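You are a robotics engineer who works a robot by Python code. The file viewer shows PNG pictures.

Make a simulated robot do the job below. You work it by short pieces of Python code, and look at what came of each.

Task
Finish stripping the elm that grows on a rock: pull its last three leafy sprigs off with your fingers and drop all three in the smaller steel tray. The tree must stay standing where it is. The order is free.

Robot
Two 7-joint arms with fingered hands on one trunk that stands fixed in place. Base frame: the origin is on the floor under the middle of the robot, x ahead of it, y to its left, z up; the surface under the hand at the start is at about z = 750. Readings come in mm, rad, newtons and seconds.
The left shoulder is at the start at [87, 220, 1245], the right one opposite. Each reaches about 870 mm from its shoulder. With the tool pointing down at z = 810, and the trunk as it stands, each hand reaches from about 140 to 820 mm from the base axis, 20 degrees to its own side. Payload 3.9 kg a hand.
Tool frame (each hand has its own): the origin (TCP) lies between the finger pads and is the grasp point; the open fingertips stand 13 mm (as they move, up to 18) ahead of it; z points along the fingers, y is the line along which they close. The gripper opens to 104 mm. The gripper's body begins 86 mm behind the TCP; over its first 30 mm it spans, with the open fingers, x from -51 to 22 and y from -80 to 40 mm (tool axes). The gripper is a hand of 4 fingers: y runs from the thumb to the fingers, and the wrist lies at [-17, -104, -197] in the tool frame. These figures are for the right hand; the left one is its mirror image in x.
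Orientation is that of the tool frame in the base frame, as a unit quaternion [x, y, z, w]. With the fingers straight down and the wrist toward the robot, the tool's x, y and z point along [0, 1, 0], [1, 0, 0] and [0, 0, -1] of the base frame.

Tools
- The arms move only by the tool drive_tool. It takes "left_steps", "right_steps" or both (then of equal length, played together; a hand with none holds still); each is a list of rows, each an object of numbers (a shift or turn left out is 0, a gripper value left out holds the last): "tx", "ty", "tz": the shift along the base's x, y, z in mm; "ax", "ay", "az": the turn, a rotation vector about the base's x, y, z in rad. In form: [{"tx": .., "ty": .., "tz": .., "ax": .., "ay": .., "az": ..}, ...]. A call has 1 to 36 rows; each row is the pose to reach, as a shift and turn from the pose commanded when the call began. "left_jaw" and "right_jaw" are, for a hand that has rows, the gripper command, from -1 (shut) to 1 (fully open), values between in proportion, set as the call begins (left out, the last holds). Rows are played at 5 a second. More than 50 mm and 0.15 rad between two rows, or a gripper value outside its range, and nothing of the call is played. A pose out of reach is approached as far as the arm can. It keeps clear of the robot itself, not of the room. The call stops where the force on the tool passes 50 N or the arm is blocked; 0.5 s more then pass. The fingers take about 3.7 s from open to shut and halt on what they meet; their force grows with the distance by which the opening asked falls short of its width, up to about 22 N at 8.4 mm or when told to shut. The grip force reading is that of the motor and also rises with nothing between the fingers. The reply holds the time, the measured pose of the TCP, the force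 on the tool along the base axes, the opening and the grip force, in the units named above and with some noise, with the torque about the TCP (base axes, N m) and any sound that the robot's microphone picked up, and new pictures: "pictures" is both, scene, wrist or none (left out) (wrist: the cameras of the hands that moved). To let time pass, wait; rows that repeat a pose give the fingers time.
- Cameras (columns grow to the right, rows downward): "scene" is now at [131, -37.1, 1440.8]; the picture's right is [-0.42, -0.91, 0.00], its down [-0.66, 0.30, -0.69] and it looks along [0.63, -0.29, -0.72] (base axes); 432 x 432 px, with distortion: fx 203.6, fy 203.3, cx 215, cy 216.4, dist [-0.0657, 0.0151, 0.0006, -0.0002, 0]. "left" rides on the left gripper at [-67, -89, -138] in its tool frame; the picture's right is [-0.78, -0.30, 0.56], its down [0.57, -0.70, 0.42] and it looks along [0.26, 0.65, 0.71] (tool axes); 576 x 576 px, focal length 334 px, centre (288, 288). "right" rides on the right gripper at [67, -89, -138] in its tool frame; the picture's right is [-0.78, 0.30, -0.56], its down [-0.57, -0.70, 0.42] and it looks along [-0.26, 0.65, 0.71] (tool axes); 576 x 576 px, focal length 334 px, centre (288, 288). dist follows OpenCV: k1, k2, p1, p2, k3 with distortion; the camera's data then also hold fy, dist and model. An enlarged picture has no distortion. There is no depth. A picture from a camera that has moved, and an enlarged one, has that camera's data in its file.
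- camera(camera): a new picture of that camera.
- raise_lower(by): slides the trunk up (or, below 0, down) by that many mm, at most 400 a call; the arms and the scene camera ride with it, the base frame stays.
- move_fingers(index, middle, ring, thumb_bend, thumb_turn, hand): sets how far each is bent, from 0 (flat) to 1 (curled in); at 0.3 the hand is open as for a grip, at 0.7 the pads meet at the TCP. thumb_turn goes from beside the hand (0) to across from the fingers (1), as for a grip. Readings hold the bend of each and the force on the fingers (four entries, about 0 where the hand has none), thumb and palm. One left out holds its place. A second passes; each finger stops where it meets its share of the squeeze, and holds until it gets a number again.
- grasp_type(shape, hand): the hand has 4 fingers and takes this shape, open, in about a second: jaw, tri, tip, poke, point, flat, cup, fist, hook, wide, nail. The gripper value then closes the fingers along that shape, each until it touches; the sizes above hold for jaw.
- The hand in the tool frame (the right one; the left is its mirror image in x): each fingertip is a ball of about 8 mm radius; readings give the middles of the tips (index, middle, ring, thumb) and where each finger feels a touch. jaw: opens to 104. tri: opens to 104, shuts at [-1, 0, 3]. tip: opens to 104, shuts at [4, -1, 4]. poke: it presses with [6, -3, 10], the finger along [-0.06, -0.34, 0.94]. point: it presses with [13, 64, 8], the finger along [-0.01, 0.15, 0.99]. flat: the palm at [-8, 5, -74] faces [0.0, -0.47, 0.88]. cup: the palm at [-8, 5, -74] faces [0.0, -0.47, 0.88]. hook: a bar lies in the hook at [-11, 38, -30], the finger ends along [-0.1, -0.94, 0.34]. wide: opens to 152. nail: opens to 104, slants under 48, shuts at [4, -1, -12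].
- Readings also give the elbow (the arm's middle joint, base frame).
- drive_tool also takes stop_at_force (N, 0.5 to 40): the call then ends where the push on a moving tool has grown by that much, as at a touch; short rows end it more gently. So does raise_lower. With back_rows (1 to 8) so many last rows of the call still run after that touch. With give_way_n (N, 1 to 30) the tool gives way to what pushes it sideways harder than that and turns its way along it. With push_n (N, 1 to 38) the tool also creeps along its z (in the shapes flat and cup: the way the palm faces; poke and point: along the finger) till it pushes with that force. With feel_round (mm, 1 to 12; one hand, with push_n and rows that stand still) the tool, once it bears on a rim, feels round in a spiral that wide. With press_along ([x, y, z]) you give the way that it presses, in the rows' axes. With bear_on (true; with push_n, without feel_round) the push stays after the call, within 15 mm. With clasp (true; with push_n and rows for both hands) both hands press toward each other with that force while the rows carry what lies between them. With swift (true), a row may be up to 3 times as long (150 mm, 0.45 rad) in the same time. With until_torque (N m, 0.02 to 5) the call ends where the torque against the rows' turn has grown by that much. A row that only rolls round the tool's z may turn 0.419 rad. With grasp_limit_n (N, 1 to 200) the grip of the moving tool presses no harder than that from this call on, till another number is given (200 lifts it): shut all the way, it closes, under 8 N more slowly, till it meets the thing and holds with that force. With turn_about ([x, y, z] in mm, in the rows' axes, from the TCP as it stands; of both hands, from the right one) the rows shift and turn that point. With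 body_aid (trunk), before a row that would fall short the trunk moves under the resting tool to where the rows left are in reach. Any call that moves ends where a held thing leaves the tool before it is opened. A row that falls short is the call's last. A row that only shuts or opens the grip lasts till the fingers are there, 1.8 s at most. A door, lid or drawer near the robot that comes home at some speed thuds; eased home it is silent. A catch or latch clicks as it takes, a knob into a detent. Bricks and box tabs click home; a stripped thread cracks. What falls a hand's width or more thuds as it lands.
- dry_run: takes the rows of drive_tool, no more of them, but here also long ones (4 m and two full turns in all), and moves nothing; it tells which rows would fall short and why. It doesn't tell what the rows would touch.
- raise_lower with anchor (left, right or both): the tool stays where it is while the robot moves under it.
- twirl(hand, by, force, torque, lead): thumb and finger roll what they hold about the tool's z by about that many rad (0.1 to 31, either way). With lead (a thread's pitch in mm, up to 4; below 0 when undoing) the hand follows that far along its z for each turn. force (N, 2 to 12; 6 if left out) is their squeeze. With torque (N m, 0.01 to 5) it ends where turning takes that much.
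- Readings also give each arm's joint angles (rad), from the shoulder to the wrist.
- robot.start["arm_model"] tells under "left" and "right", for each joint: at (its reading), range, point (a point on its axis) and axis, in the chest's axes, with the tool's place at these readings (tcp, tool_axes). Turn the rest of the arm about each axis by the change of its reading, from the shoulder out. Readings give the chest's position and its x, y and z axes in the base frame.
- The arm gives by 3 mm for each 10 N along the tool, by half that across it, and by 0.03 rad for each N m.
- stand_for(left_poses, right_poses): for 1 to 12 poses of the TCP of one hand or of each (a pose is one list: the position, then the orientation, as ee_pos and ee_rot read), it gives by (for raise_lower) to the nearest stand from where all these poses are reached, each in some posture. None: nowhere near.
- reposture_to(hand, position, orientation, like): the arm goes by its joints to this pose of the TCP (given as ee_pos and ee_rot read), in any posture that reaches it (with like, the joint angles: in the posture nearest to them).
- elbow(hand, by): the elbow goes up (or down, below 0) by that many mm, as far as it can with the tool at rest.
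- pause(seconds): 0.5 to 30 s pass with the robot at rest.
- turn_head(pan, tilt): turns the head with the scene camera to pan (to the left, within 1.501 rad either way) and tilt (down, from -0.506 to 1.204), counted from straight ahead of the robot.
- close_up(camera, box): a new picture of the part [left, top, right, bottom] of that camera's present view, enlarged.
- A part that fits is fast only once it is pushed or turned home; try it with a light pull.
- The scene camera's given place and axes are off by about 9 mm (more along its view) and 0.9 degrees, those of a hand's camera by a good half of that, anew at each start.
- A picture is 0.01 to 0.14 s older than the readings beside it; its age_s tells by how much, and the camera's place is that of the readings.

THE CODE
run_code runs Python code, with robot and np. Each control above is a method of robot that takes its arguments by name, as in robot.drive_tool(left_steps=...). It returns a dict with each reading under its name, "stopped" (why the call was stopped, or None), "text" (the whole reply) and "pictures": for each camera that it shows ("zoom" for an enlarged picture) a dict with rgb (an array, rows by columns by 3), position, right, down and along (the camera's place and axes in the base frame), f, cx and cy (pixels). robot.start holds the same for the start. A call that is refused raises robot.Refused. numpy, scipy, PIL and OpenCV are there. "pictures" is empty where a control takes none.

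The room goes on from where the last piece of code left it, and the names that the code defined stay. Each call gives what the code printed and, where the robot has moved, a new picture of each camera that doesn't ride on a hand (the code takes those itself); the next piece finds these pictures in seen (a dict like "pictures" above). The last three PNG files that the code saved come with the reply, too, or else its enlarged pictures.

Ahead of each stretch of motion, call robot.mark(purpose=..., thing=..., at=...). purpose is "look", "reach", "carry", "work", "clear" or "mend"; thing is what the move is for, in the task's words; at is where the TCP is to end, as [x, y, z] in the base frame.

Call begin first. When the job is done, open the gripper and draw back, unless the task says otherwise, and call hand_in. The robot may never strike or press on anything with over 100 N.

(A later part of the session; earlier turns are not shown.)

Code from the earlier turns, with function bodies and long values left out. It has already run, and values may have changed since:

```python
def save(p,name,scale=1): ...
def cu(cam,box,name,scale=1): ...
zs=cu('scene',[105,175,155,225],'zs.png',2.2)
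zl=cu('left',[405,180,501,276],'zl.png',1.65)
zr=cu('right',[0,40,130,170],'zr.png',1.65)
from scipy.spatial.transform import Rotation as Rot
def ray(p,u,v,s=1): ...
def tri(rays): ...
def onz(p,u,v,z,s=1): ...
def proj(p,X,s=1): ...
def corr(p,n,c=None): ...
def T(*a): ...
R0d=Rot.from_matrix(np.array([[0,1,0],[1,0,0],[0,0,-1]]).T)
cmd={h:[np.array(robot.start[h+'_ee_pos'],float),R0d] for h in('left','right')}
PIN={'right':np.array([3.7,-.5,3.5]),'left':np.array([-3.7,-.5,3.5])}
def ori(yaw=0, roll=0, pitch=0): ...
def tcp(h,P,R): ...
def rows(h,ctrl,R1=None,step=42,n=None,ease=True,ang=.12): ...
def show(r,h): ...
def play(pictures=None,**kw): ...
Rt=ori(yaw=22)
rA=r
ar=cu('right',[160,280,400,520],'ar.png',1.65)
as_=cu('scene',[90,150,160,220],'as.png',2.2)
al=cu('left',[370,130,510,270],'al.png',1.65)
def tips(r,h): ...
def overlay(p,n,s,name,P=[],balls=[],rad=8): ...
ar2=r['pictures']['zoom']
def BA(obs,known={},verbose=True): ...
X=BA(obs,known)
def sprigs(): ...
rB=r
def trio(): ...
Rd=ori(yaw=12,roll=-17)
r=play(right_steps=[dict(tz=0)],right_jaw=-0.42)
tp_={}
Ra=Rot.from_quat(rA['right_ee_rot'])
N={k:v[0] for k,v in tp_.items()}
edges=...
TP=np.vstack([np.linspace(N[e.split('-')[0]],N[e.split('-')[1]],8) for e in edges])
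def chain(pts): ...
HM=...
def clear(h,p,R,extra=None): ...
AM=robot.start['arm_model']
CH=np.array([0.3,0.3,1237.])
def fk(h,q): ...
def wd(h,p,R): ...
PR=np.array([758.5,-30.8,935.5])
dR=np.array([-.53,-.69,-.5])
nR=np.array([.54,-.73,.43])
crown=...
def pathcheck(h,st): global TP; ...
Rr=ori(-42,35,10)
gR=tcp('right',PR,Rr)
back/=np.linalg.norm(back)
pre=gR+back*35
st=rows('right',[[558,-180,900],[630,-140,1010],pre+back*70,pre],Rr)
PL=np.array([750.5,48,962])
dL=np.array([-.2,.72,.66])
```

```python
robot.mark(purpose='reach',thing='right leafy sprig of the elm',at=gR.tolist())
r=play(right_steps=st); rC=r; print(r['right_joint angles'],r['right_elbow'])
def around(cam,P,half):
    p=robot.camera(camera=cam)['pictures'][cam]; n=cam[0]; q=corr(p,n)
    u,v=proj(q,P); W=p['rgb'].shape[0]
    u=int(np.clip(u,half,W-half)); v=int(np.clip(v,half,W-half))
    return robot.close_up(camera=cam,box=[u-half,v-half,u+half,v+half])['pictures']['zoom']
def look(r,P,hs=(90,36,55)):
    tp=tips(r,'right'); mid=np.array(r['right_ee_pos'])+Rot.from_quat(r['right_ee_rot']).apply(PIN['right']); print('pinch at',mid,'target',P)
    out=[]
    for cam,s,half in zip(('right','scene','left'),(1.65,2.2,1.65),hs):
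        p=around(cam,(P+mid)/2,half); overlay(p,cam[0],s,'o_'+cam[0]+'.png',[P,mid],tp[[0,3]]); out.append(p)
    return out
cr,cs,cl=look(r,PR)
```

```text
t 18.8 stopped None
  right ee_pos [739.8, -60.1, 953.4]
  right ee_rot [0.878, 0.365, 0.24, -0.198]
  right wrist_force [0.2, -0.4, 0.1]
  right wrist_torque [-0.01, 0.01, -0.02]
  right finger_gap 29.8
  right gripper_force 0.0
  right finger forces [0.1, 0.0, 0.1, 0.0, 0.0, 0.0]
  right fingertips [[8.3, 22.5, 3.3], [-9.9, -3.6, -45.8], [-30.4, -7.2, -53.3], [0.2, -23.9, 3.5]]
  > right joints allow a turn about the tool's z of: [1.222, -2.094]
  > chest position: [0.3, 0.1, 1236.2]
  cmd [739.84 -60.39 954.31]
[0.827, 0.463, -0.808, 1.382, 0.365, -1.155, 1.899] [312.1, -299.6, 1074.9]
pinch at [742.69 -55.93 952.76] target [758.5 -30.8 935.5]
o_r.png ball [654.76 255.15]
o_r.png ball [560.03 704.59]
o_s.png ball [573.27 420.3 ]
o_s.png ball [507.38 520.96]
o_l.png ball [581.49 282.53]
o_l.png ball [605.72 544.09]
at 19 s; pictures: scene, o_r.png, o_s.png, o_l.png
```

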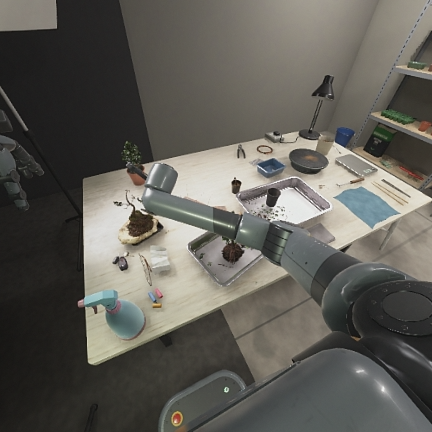

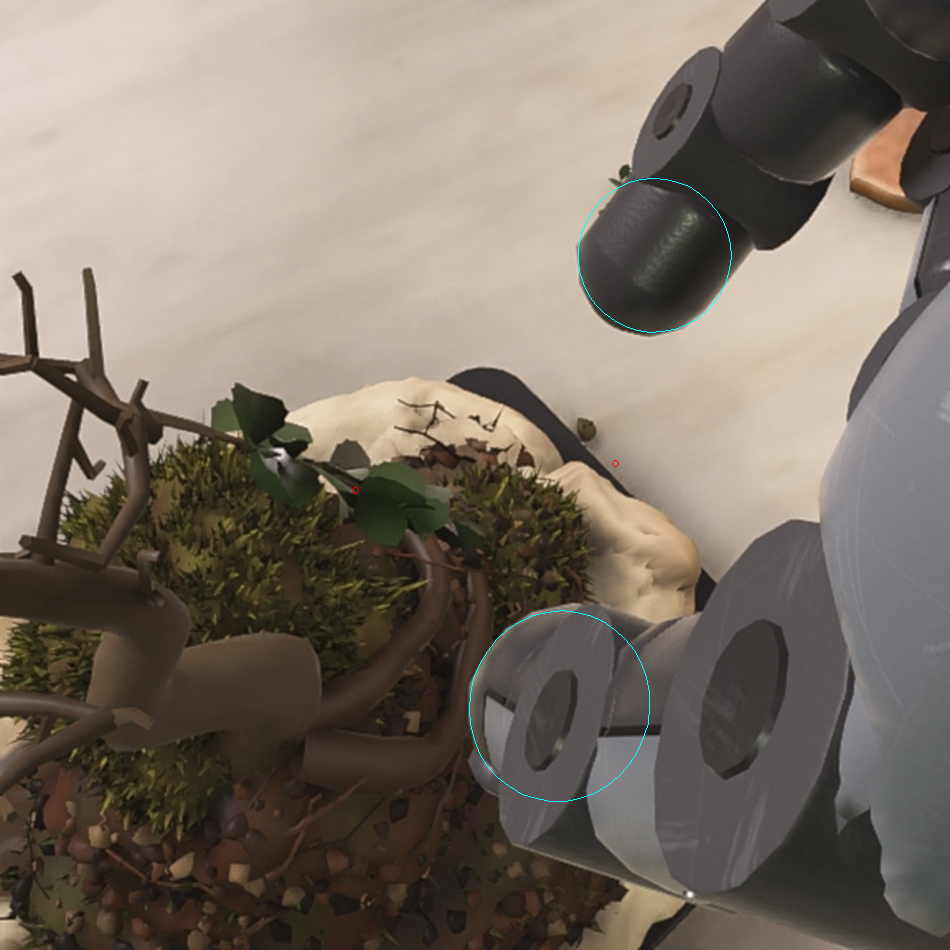

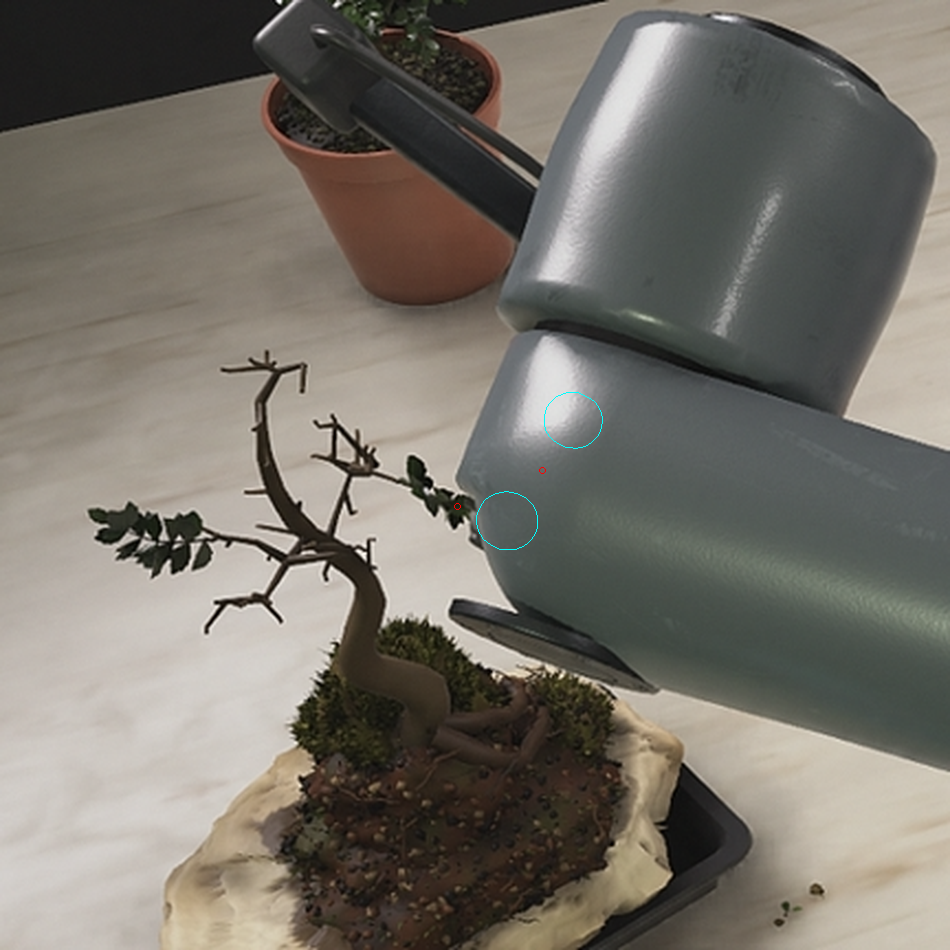

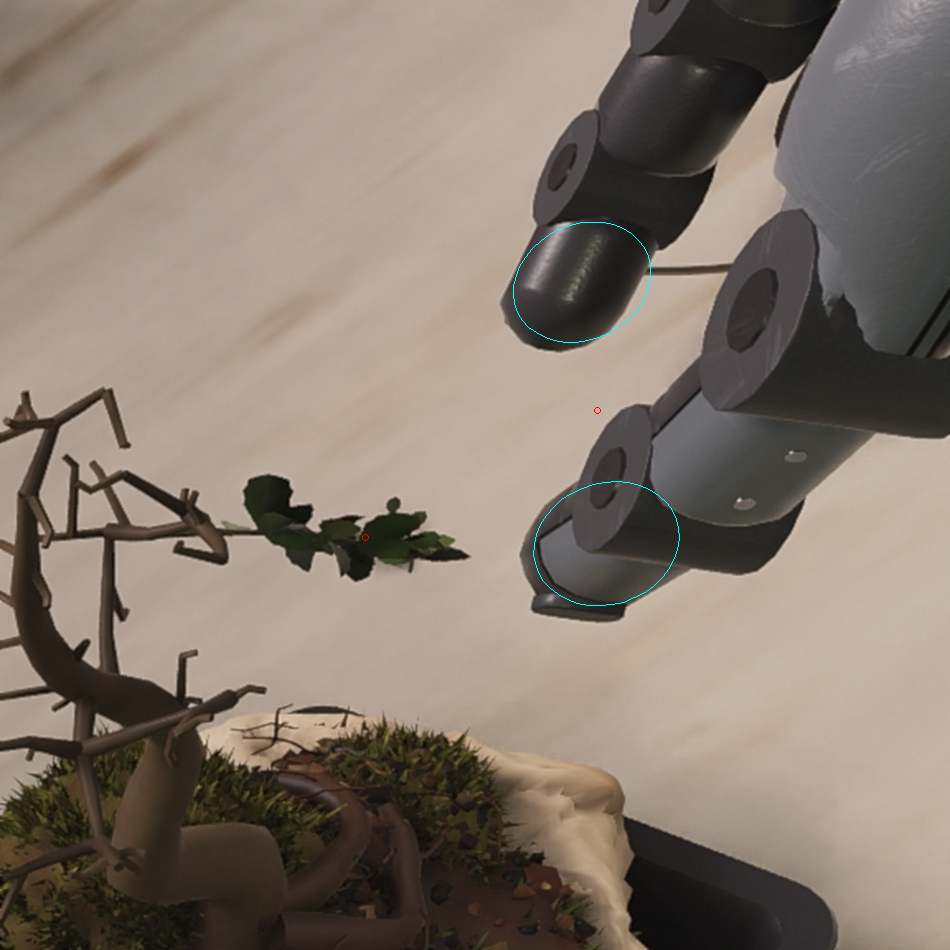

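```python
r=play(right_steps=rows('right',[gR+[0.3,-0.4,0.5]],n=4))
cr,cs,cl=look(r,PR,(70,36,48))
```

```text
t 20.0 stopped None
  right ee_pos [756.2, -35.0, 937.8]
  right ee_rot [0.878, 0.365, 0.24, -0.197]
  right wrist_force [-0.7, -0.4, -0.7]
  right wrist_torque [-0.02, -0.02, 0.0]
  right finger_gap 29.8
  right gripper_force 0.1
  right finger forces [0.1, 0.0, 0.1, 0.1, 0.0, 0.0]
  right fingertips [[8.3, 22.5, 3.3], [-9.9, -3.6, -45.8], [-30.4, -7.2, -53.3], [0.2, -23.9, 3.5]]
  > right joints allow a turn about the tool's z of: [0.873, -1.92]
  > chest position: [0.2, -0.0, 1236.2]
  cmd [755.89 -35.36 936.65]
pinch at [759.09 -30.83 937.15] target [758.5 -30.8 935.5]
o_r.png ball [527.06 197.56]
o_r.png ball [403.35 783.28]
o_s.png ball [526.76 437.82]
o_s.png ball [458.17 538.02]
o_l.png ball [471.18 335.87]
o_l.png ball [483.43 622.24]
at 20 s; pictures: scene, o_r.png, o_s.png, o_l.png
```

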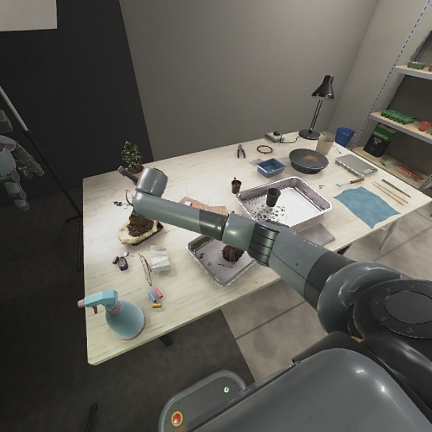

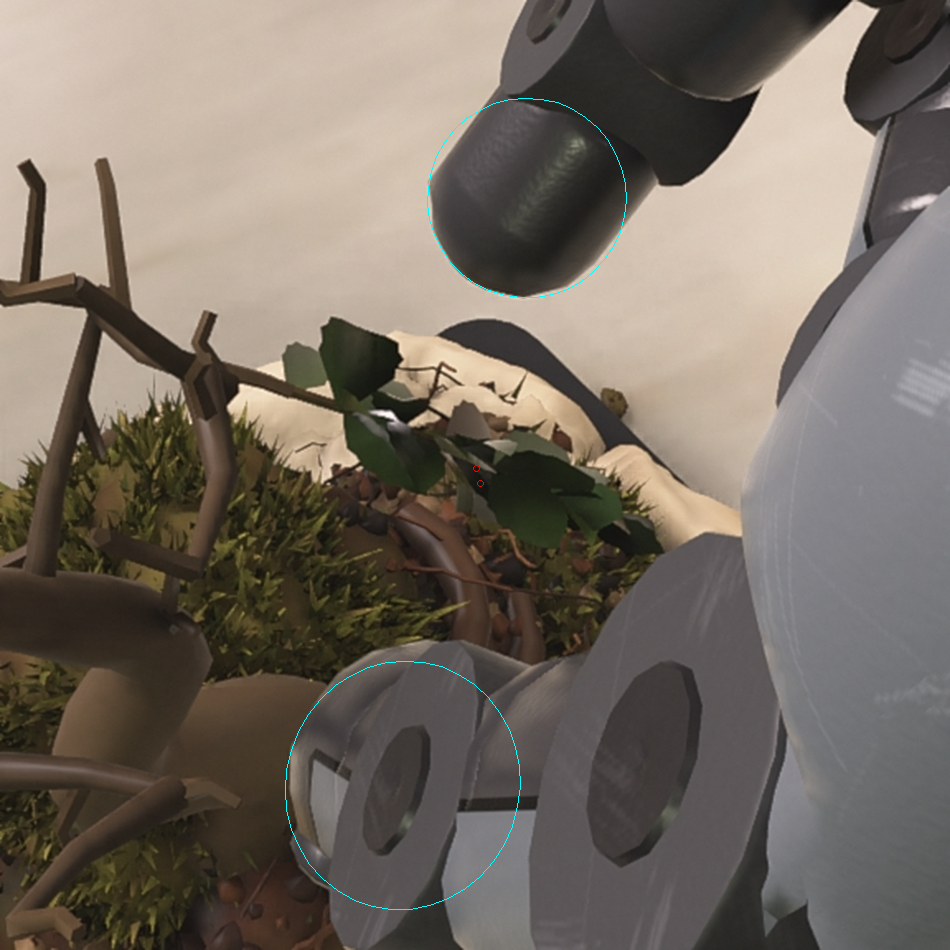

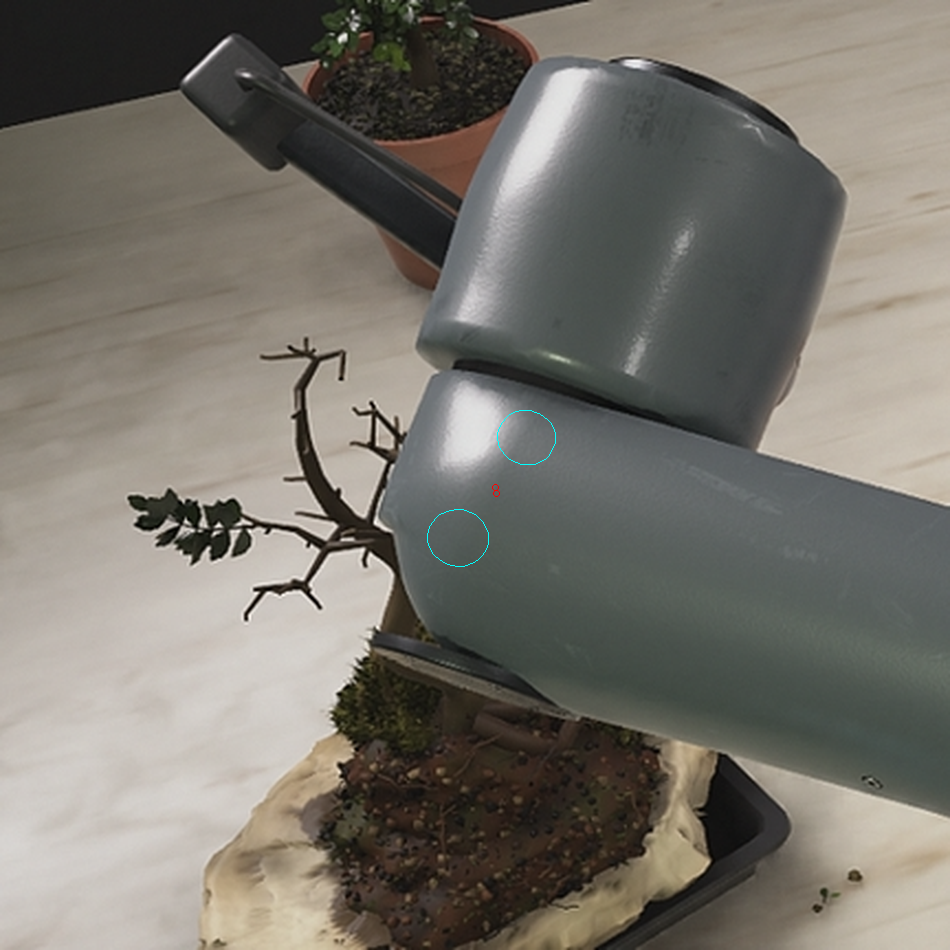

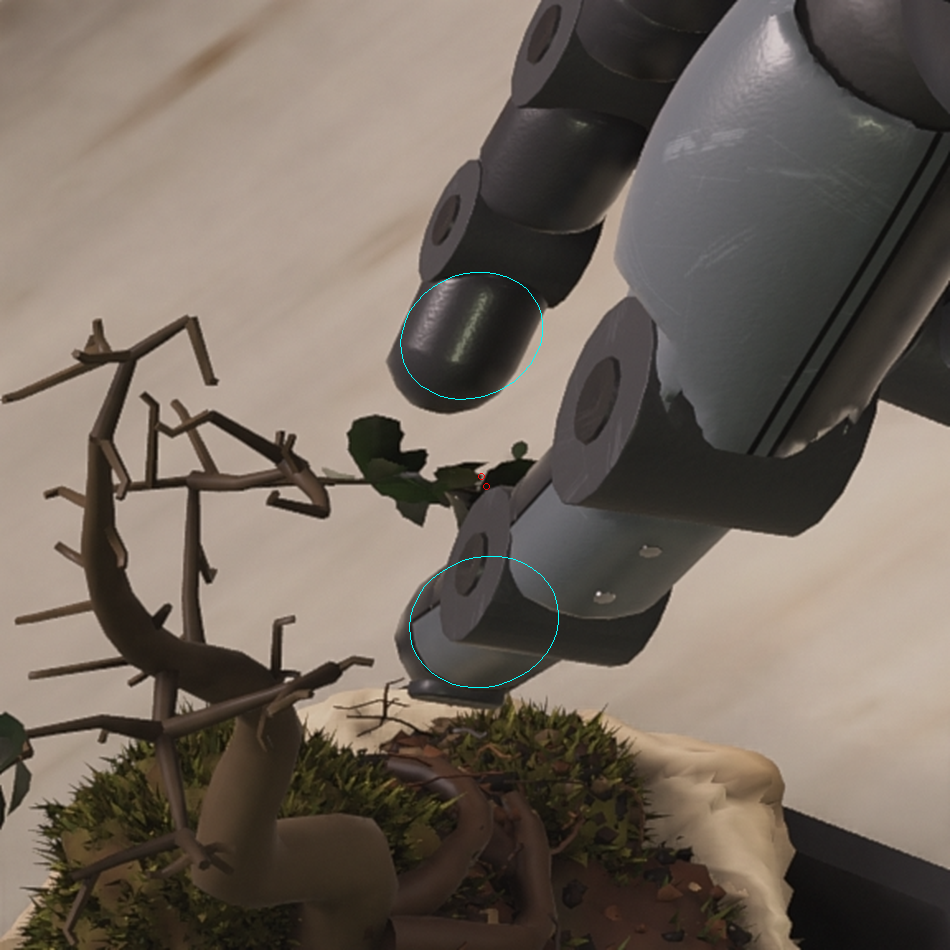

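```python
r=play(right_steps=[dict(tx=0.3,ty=-0.3,tz=-0.4)]*5,right_jaw=-1)
def trio():
    cu('right',[200,290,340,430],'br.png',1.4)
    cu('scene',[100,165,180,245],'bs.png',2)
    cu('left',[400,180,550,330],'bl.png',1.5)
trio()
```

```text
t 22.5 stopped None
  right ee_pos [755.8, -35.4, 936.3]
  right ee_rot [0.878, 0.365, 0.24, -0.197]
  right wrist_force [0.0, -0.5, 0.0]
  right wrist_torque [-0.02, 0.0, -0.03]
  right finger_gap 4.5
  right gripper_force 11.5
  right finger forces [10.4, 0.1, 0.0, 0.0, 10.2, 0.0]
  right fingertips [[6.8, 8.3, 3.8], [-11.1, -3.4, -55.7], [-30.3, -4.9, -64.1], [-0.8, -8.8, 1.2]]
  > right_touch: [[5.6, 4.6, 4.9], -, -, [2.0, -3.1, 1.9]]
  > right joints allow a turn about the tool's z of: [0.873, -1.92]
  > chest position: [0.2, -0.0, 1236.2]
  cmd [756.19 -35.66 936.25]
at 23 s; pictures: scene, br.png, bs.png, bl.png
```

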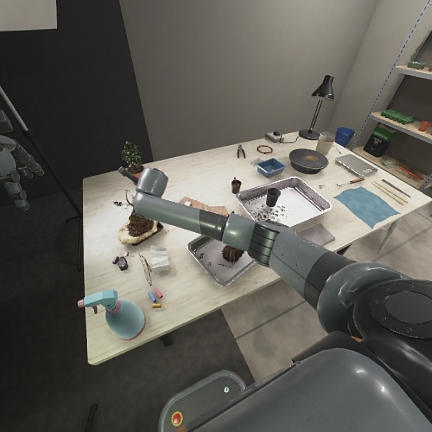

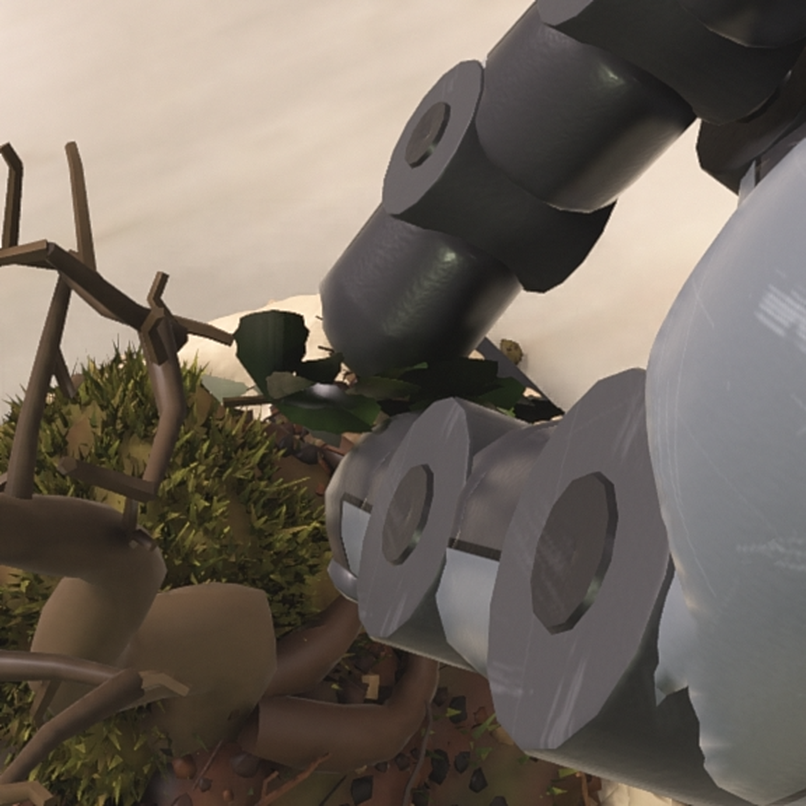

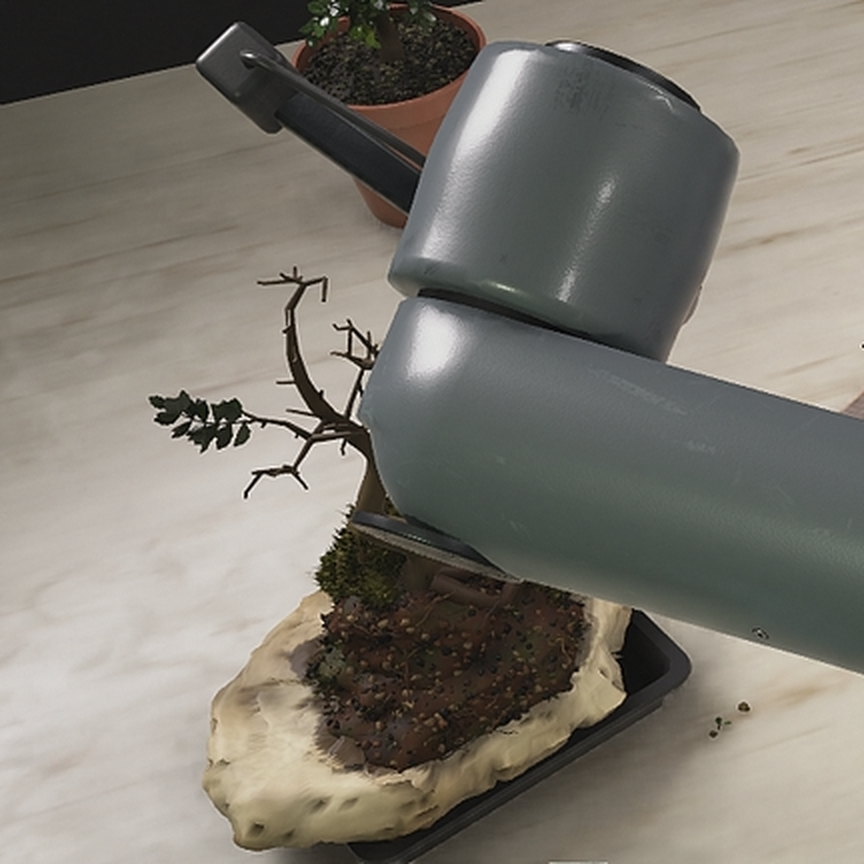

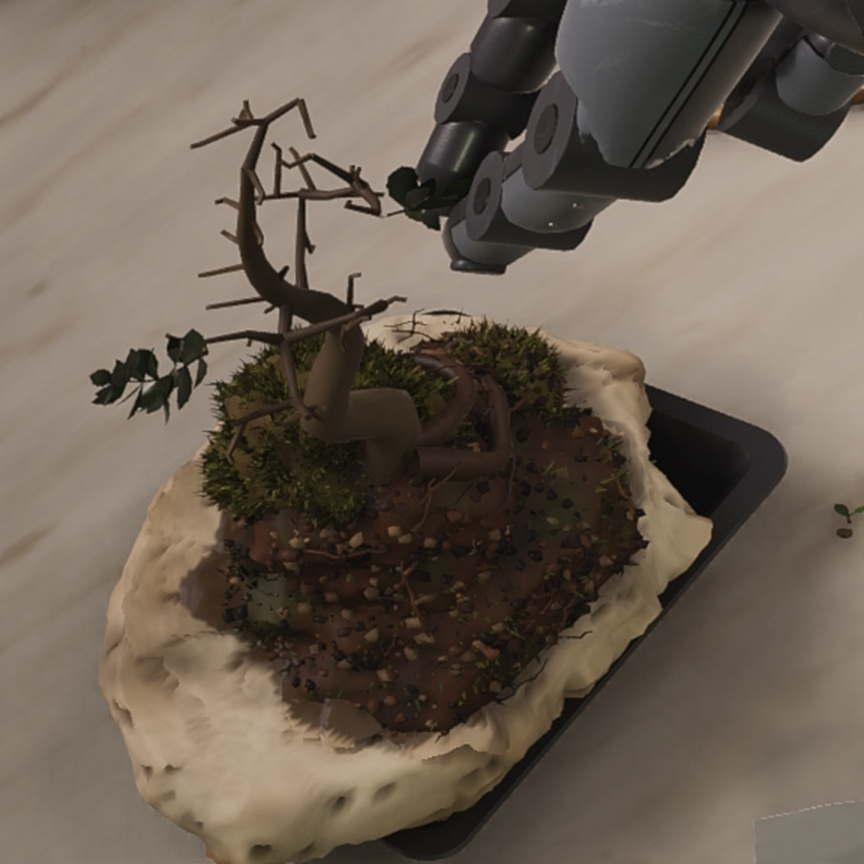

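```python
g=cmd['right'][0]+np.array([-10,-14,1])
robot.mark(purpose='work',thing='right leafy sprig of the elm',at=g.tolist())
r=play(right_steps=rows('right',[g],n=5,ease=False),stop_at_force=6)
trio()
D2=np.array([538,-212,782.]); g=tcp('right',D2,Rd)
st=rows('right',[[690,-110,965],[555,-150,980],[540,-190,880],g],Rd); pathcheck('right',st)
print(robot.dry_run(right_steps=st)['text'])
```

```text
t 23.9 stopped None
  right ee_pos [747.3, -50.2, 936.6]
  right ee_rot [0.878, 0.365, 0.24, -0.197]
  right wrist_force [0.1, 0.3, 0.3]
  right wrist_torque [-0.01, -0.03, 0.01]
  right finger_gap 4.3
  right gripper_force 12.1
  right finger forces [10.6, 0.0, 0.0, 0.1, 11.2, 0.0]
  right fingertips [[6.8, 8.3, 3.8], [-10.7, -2.2, -57.8], [-30.3, -4.9, -64.1], [-0.8, -8.8, 1.2]]
  > right_touch: [[4.6, 3.8, 5.0], -, -, [2.2, -3.0, 3.3]]
  > right joints allow a turn about the tool's z of: [1.047, -2.094]
  > chest position: [0.1, -0.2, 1236.2]
  cmd [746.19 -49.66 937.25]
[739.94 -55.95 940.12] 35 203 546
[729.73 -64.91 944.05] 49 195 535
[715.27 -75.9  948.41] 64 186 520
[696.63 -88.39 952.3 ] 82 176 502
[ 674.29 -101.98  954.6 ] 102 163 481
[ 649.18 -116.42  953.93] 126 145 458
[ 622.79 -131.5   948.68] 150 123 435
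[ 597.37 -146.84  937.36] 175 100 415
[ 575.68 -161.7   919.55] 196 77 400
[ 559.73 -175.1   896.86] 213 57 394
[ 549.57 -186.43  872.23] 225 37 396
[ 543.82 -195.59  848.32] 233 24 403
[ 540.93 -202.76  826.89] 240 16 412
[ 539.65 -208.15  809.05] 246 10 421
[ 539.16 -211.96  795.43] 251 12 428
[ 539.01 -214.36  786.43] 255 8 434
every row is in reach
right fingertips at the last pose, as now bent (base frame): [[546.0, -207.0, 781.0], [536.0, -208.0, 844.0], [536.0, -224.0, 857.0], [530.0, -217.0, 785.0]]
at 24 s; pictures: scene, br.png, bs.png, bl.png
```

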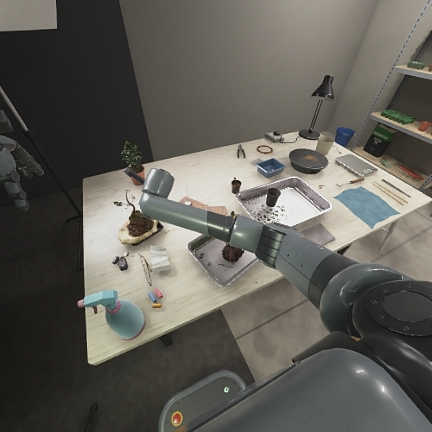

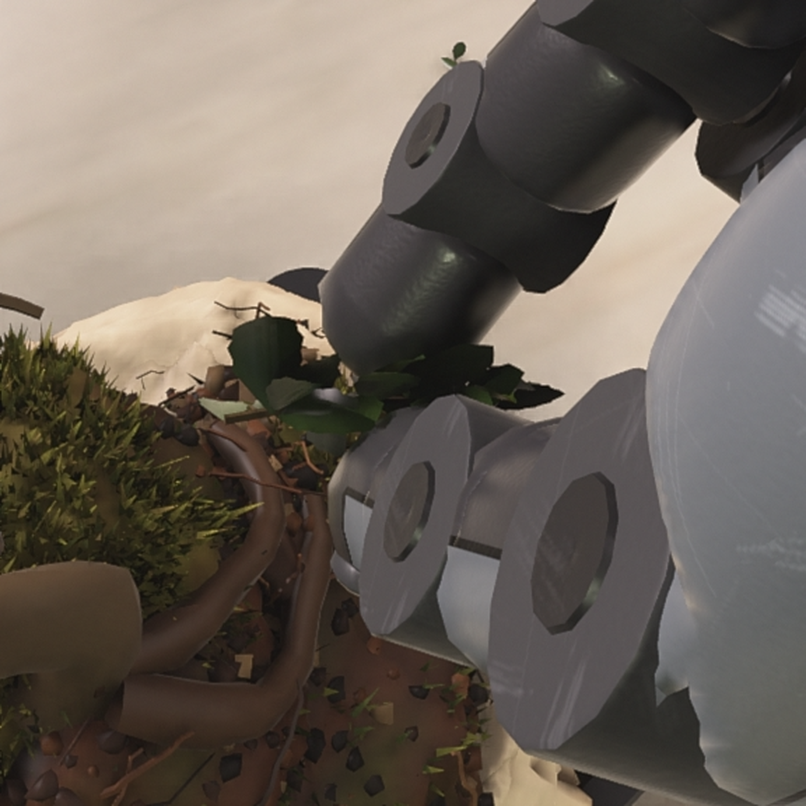

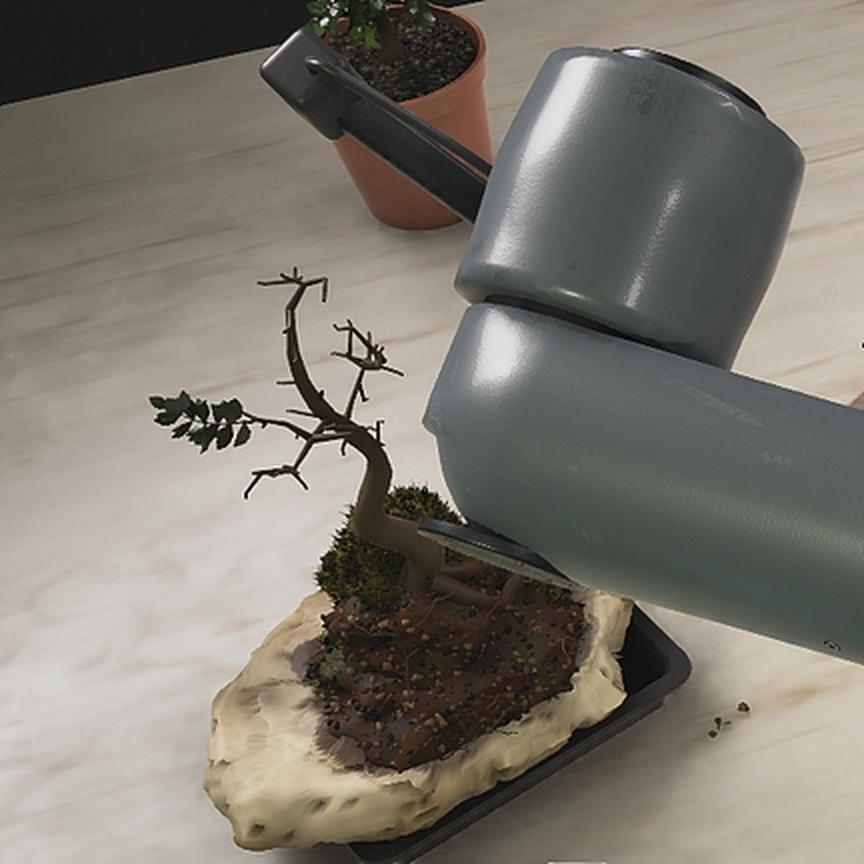

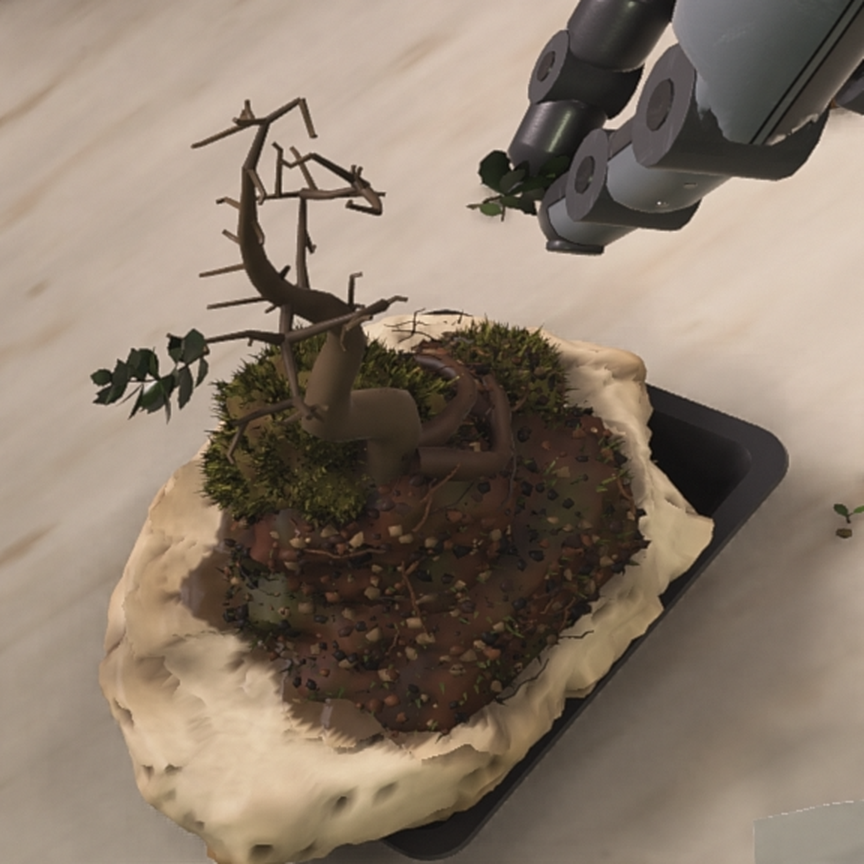

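```python
D2=np.array([552,-208,783.]); g=tcp('right',D2,Rd)
st=rows('right',[[690,-110,960],[565,-150,970],[552,-185,880],g],Rd)
robot.mark(purpose='carry',thing='second leafy sprig, to the smaller steel tray',at=g.tolist())
r=play(right_steps=st)
cu('right',[130,260,370,500],'R0_.png',1.4)
if not r['stopped'] and r['right_finger_gap']>2:
    robot.mark(purpose='clear',thing='second leafy sprig, dropped in the smaller steel tray',at=g.tolist())
    r=play(right_steps=[dict(tz=0)],right_jaw=-0.38)
    cu('right',[130,260,370,500],'R.png',1.4)
zl4=cu('left',[400,195,496,291],'zl4.png',1.65)
```

```text
t 27.5 stopped None
  right ee_pos [552.6, -209.0, 787.7]
  right ee_rot [0.621, 0.77, -0.091, 0.114]
  right wrist_force [0.1, 0.7, 0.7]
  right wrist_torque [0.01, 0.03, 0.03]
  right finger_gap 4.4
  right gripper_force 12.1
  right finger forces [10.9, 0.0, 0.1, 0.0, 11.6, 0.0]
  right fingertips [[6.8, 8.3, 3.8], [-10.7, -2.2, -57.8], [-30.3, -4.9, -64.1], [0.0, -8.3, 2.0]]
  > right_touch: [[5.8, 4.0, 5.2], -, -, [2.9, -3.5, 1.8]]
  > right joints allow a turn about the tool's z of: [2.793, -3.84]
  > chest position: [0.4, 0.4, 1237.7]
  cmd [ 553.01 -210.36  787.43]
t 29.2 stopped None
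  right ee_pos [552.7, -209.2, 787.9]
  right ee_rot [0.621, 0.77, -0.091, 0.114]
  right wrist_force [0.0, 0.1, -0.6]
  right wrist_torque [0.03, -0.03, -0.01]
  right finger_gap 33.1
  right gripper_force 0.2
  right finger forces [0.1, 0.1, 0.0, 0.0, 0.1, 0.1]
  right fingertips [[8.3, 22.5, 4.4], [-10.4, -4.3, -46.2], [-29.4, -6.8, -53.9], [-0.1, -24.8, 2.4]]
  > right joints allow a turn about the tool's z of: [2.793, -3.84]
  > chest position: [0.4, 0.4, 1237.7]
  cmd [ 553.01 -210.36  787.43]
at 29 s; pictures: scene, R0_.png, R.png, zl4.png
```

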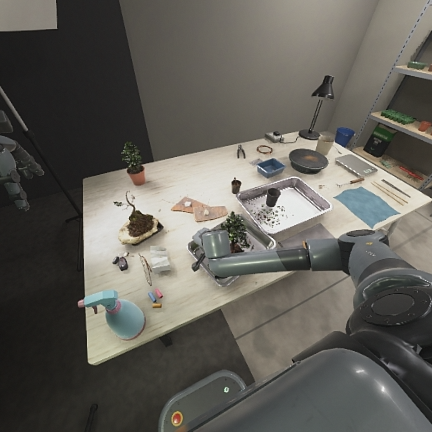

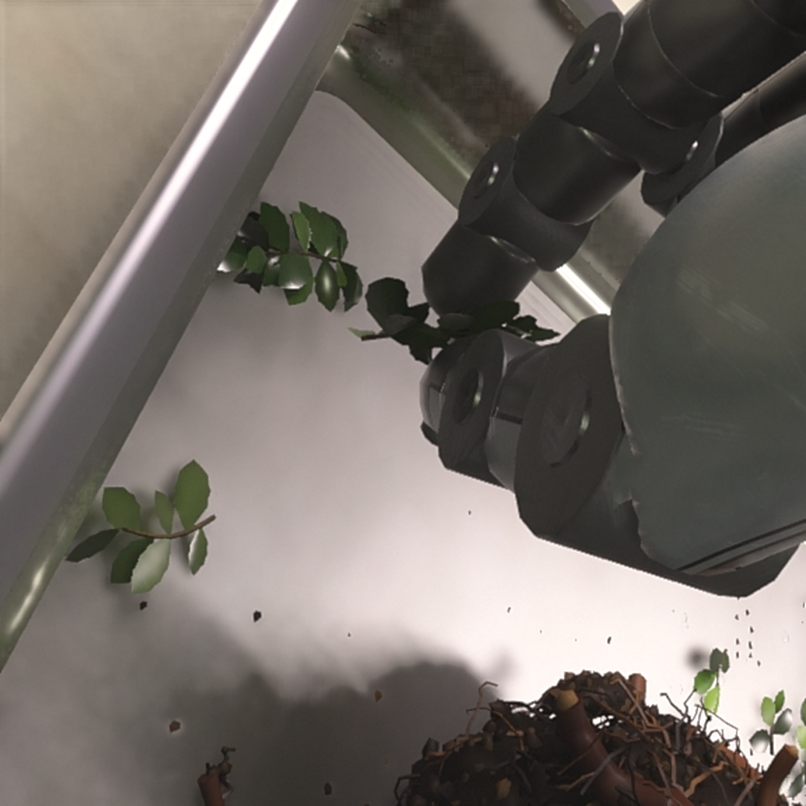

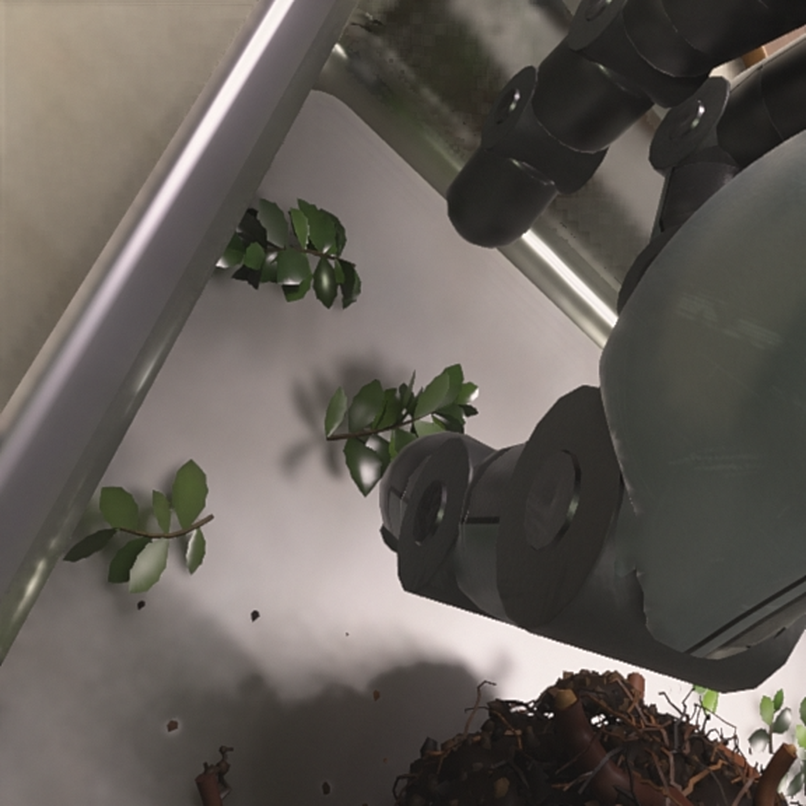

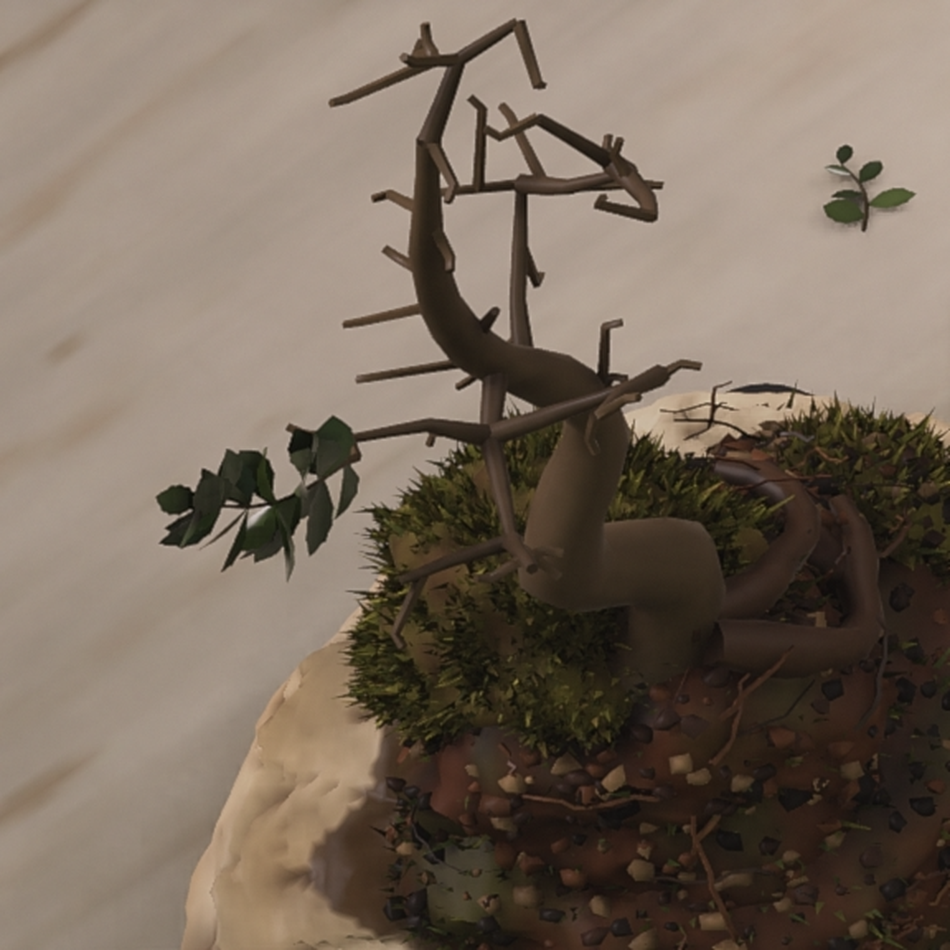

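```python
cu('right',[130,260,370,500],'R.png',1.4)
for a,b in [((310,590),(284,664)),((279,597),(257,702)),((251,601),(235,727)),((200,576),(169,717)),((168,546),(107,689)),((160,507),(103,642)),((310,507),(280,562)),((220,492),(150,615)),((245,508),(175,598)),((268,517),(235,590))]:
    P,e=T((zs,'s',*a,2.2),(zl,'l',*b,1.65)); q=P-PL; print(P,e,proj(corr(ar2,'r'),P,1.65),'along %.1f a %.1f b %.1f'%(q@dL,q@[-.98,-.15,-.13],q@[0,-.68,.74]))
```

```text
[752.14  39.43 944.61] [0.65 0.65] [221.4  287.95] along -18.0 a 1.9 b -7.0
[747.87  44.95 947.96] [0.04 0.04] [163.32 262.88] along -10.9 a 4.9 b -8.3
[744.23  49.34 951.68] [0.1 0.1] [116.25 241.03] along -4.6 a 7.3 b -8.5
[745.64  55.59 959.64] [0.08 0.08] [112.74 159.51] along 4.9 a 3.9 b -6.9
[751.97  59.37 963.39] [0.06 0.06] [155.62  78.91] along 8.8 a -3.3 b -6.7
[750.85  57.32 973.61] [0.21 0.21] [191.78  71.62] along 14.3 a -3.3 b 2.2
[753.48  33.9  962.48] [0.12 0.12] [325.83 282.75] along -10.4 a -0.9 b 9.9
[754.89  48.93 968.9 ] [1.61 1.61] [264.98 132.36] along 4.3 a -5.3 b 4.5
[759.04  45.51 961.62] [0.21 0.21] [295.42 155.61] along -3.8 a -7.9 b 1.4
[752.21  40.79 964.21] [0.69 0.69] [278.1  229.58] along -4.1 a -0.9 b 6.5
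at 29 s; pictures: R.png
```

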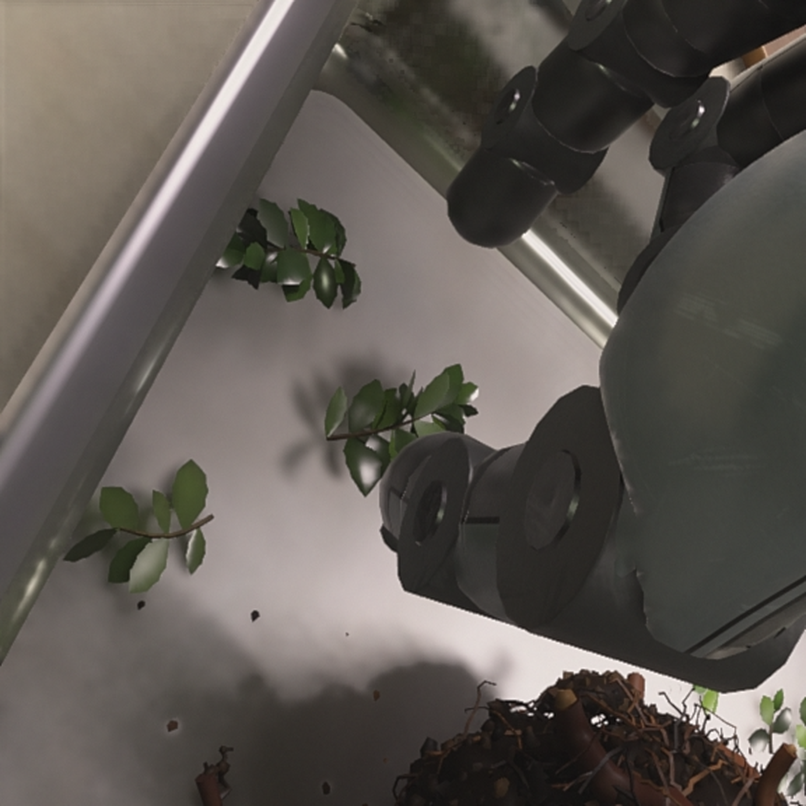

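```python
PL=np.array([751.5,47.5,960.5]); Rl=ori(5,-14,-5)
gL=tcp('right',PL,Rl); back=np.array([-.25,.42,.87]); pre=gL+back*35
st=rows('right',[[555,-170,910],[610,-10,1010],pre+[-35,15,45],pre],Rl)
pathcheck('right',st); print([(clear('right',gL+back*k,Rl).round(1),wd('right',gL+back*k,Rl).round()) for k in range(0,40,5)])
print(robot.dry_run(right_steps=st+rows('right',[gL],Rl)[-1:])['text'])
LT=tips(r,'left')
for s_ in st[-8:]:
    p=cmd['right'][0]+[s_['tx'],s_['ty'],s_['tz']]; R=Rot.from_rotvec([s_['ax'],s_['ay'],s_['az']])*cmd['right'][1]
    W=p+R.apply(HM[:,:3]); print((np.linalg.norm(W[:,None]-LT[None],axis=2)-HM[:,3:4]).min()-12)
```

```text
[ 553.38 -206.13  798.99] 236 19 438
[ 554.62 -198.3   816.23] 225 28 430
[ 557.42 -185.89  837.97] 211 45 422
[ 562.46 -168.42  862.71] 194 63 417
[ 570.22 -146.11  888.89] 174 90 416
[ 580.97 -119.75  915.07] 151 123 423
[594.72 -90.58 940.02] 127 159 436
[611.32 -60.06 962.69] 105 197 456
[630.41 -29.75 982.16] 84 236 482
[651.46  -1.24 997.62] 71 273 510
[ 673.79   23.86 1008.27] 60 306 540
[ 696.47   43.87 1013.22] 55 333 569
[ 717.87   56.8  1011.53] 54 351 593
[ 734.42   60.99 1003.75] 50 359 610
[743.11  59.48 995.27] 43 358 617
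[(np.float64(12.9), np.float64(622.0)), (np.float64(17.5), np.float64(621.0)), (np.float64(22.2), np.float64(620.0)), (np.float64(27.1), np.float64(620.0)), (np.float64(31.9), np.float64(619.0)), (np.float64(36.8), np.float64(618.0)), (np.float64(39.9), np.float64(618.0)), (np.float64(42.9), np.float64(617.0))]
every row is in reach
right fingertips at the last pose, as now bent (base frame): [[774.0, 55.0, 961.0], [744.0, 45.0, 1012.0], [741.0, 28.0, 1024.0], [727.0, 43.0, 961.0]]
151.01742981632063
114.1665662888569
84.60277340375266
67.66765231281994
50.544875965865174
29.153732216370756
18.295371917529238
17.901865370537863
at 29 s; pictures: scene
```

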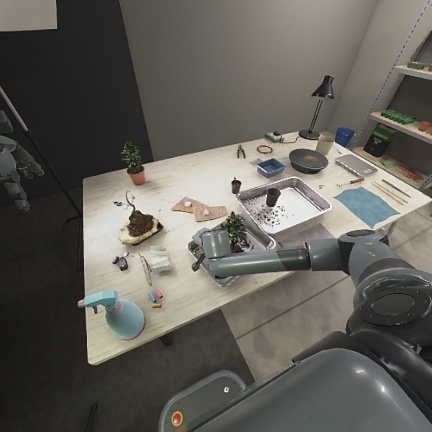

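```python
Rl=ori(3,-5,-9); print(Rl.apply([.38,.92,0])@[.87,.44,-.22],Rl.apply([.38,.92,0])@dL)
gL=tcp('right',PL,Rl); back=np.array([-.25,.36,.9]); pre=gL+back*33
st=rows('right',[[555,-170,910],[625,-30,1000],pre+[-30,8,32],pre],Rl)
pathcheck('right',st); print([(clear('right',gL+back*k,Rl).round(1),wd('right',gL+back*k,Rl).round()) for k in range(0,40,5)])
print(robot.dry_run(right_steps=st+rows('right',[gL],Rl)[-1:])['text'])
def leftclear(st):
  o=[]
  for s_ in st:
    p=cmd['right'][0]+[s_['tx'],s_['ty'],s_['tz']]; R=Rot.from_rotvec([s_['ax'],s_['ay'],s_['az']])*cmd['right'][1]
    W=p+R.apply(HM[:,:3]); o.append((np.linalg.norm(W[:,None]-LT[None],axis=2)-HM[:,3:4]).min()-12)
  print(np.array(o))
leftclear(st)
```

```text
0.9396409167675515 0.20146058142576262
[ 553.41 -206.33  798.6 ] 236 19 438
[ 554.82 -199.03  815.32] 227 27 430
[ 558.09 -187.55  836.49] 213 43 422
[ 563.96 -171.39  860.6 ] 197 60 416
[ 572.92 -150.63  886.01] 177 85 415
[ 585.06 -125.95  911.21] 153 117 420
[600.17 -98.47 934.95] 127 151 432
[617.78 -69.52 956.25] 103 188 450
[637.27 -40.55 974.36] 80 226 472
[657.88 -12.98 988.73] 62 262 497
[678.81  11.8  998.94] 49 294 523
[ 699.23   32.47 1004.62] 43 320 547
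[ 718.15   47.62 1005.38] 45 340 569
[ 733.9    55.49 1001.  ] 45 351 586
[743.33  56.   994.04] 40 353 594
[(np.float64(8.3), np.float64(601.0)), (np.float64(13.2), np.float64(600.0)), (np.float64(18.1), np.float64(599.0)), (np.float64(23.0), np.float64(598.0)), (np.float64(27.9), np.float64(597.0)), (np.float64(32.9), np.float64(596.0)), (np.float64(37.8), np.float64(595.0)), (np.float64(41.1), np.float64(594.0))]
every row is in reach
right fingertips at the last pose, as now bent (base frame): [[774.0, 55.0, 963.0], [741.0, 37.0, 1010.0], [737.0, 19.0, 1019.0], [727.0, 43.0, 959.0]]
[356.99 343.99 325.85 302.77 275.44 241.02 203.47 166.49 132.55 104.66  86.21  65.85  50.    46.02  50.63]
at 29 s; pictures: scene
```

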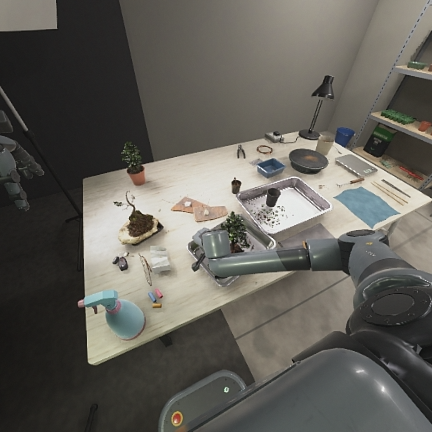

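```python
Rl2=ori(3,-10,-9); gL=tcp('right',PL,Rl2); print(clear('right',gL,Rl2),wd('right',gL,Rl2))
robot.mark(purpose='reach',thing='left leafy sprig of the elm',at=gL.tolist())
r=play(right_steps=st); print(r['right_joint angles'],r['right_elbow'])
dr,ds,dl=look(r,PL,(110,40,80))
```

```text
11.663879939951169 607.8191502500114
t 32.7 stopped None
  right ee_pos [743.9, 56.0, 994.0]
  right ee_rot [0.689, 0.72, 0.025, 0.084]
  right wrist_force [-0.1, 0.0, -0.5]
  right wrist_torque [0.0, 0.0, 0.04]
  right finger_gap 33.1
  right gripper_force 0.1
  right finger forces [0.0, 0.1, 0.1, 0.1, 0.1, 0.0]
  right fingertips [[8.3, 22.5, 4.4], [-10.4, -4.3, -46.2], [-29.4, -6.8, -53.9], [-0.1, -24.8, 2.4]]
  > right joints allow a turn about the tool's z of: [0.524, -1.222]
  > chest position: [-0.6, -0.5, 1236.0]
  cmd [743.33  56.   994.04]
[1.229, 0.222, -1.108, 1.044, 0.447, -1.176, 1.087] [361.3, -195.8, 1155.4]
pinch at [743.81  59.38 990.16] target [751.5  47.5 960.5]
o_r.png ball [538.33 264.04]
o_r.png ball [471.35 637.99]
o_s.png ball [444.38 424.41]
o_s.png ball [503.9  522.32]
o_l.png ball [353.81 417.15]
o_l.png ball [533.09 539.69]
at 33 s; pictures: scene, o_r.png, o_s.png, o_l.png
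```

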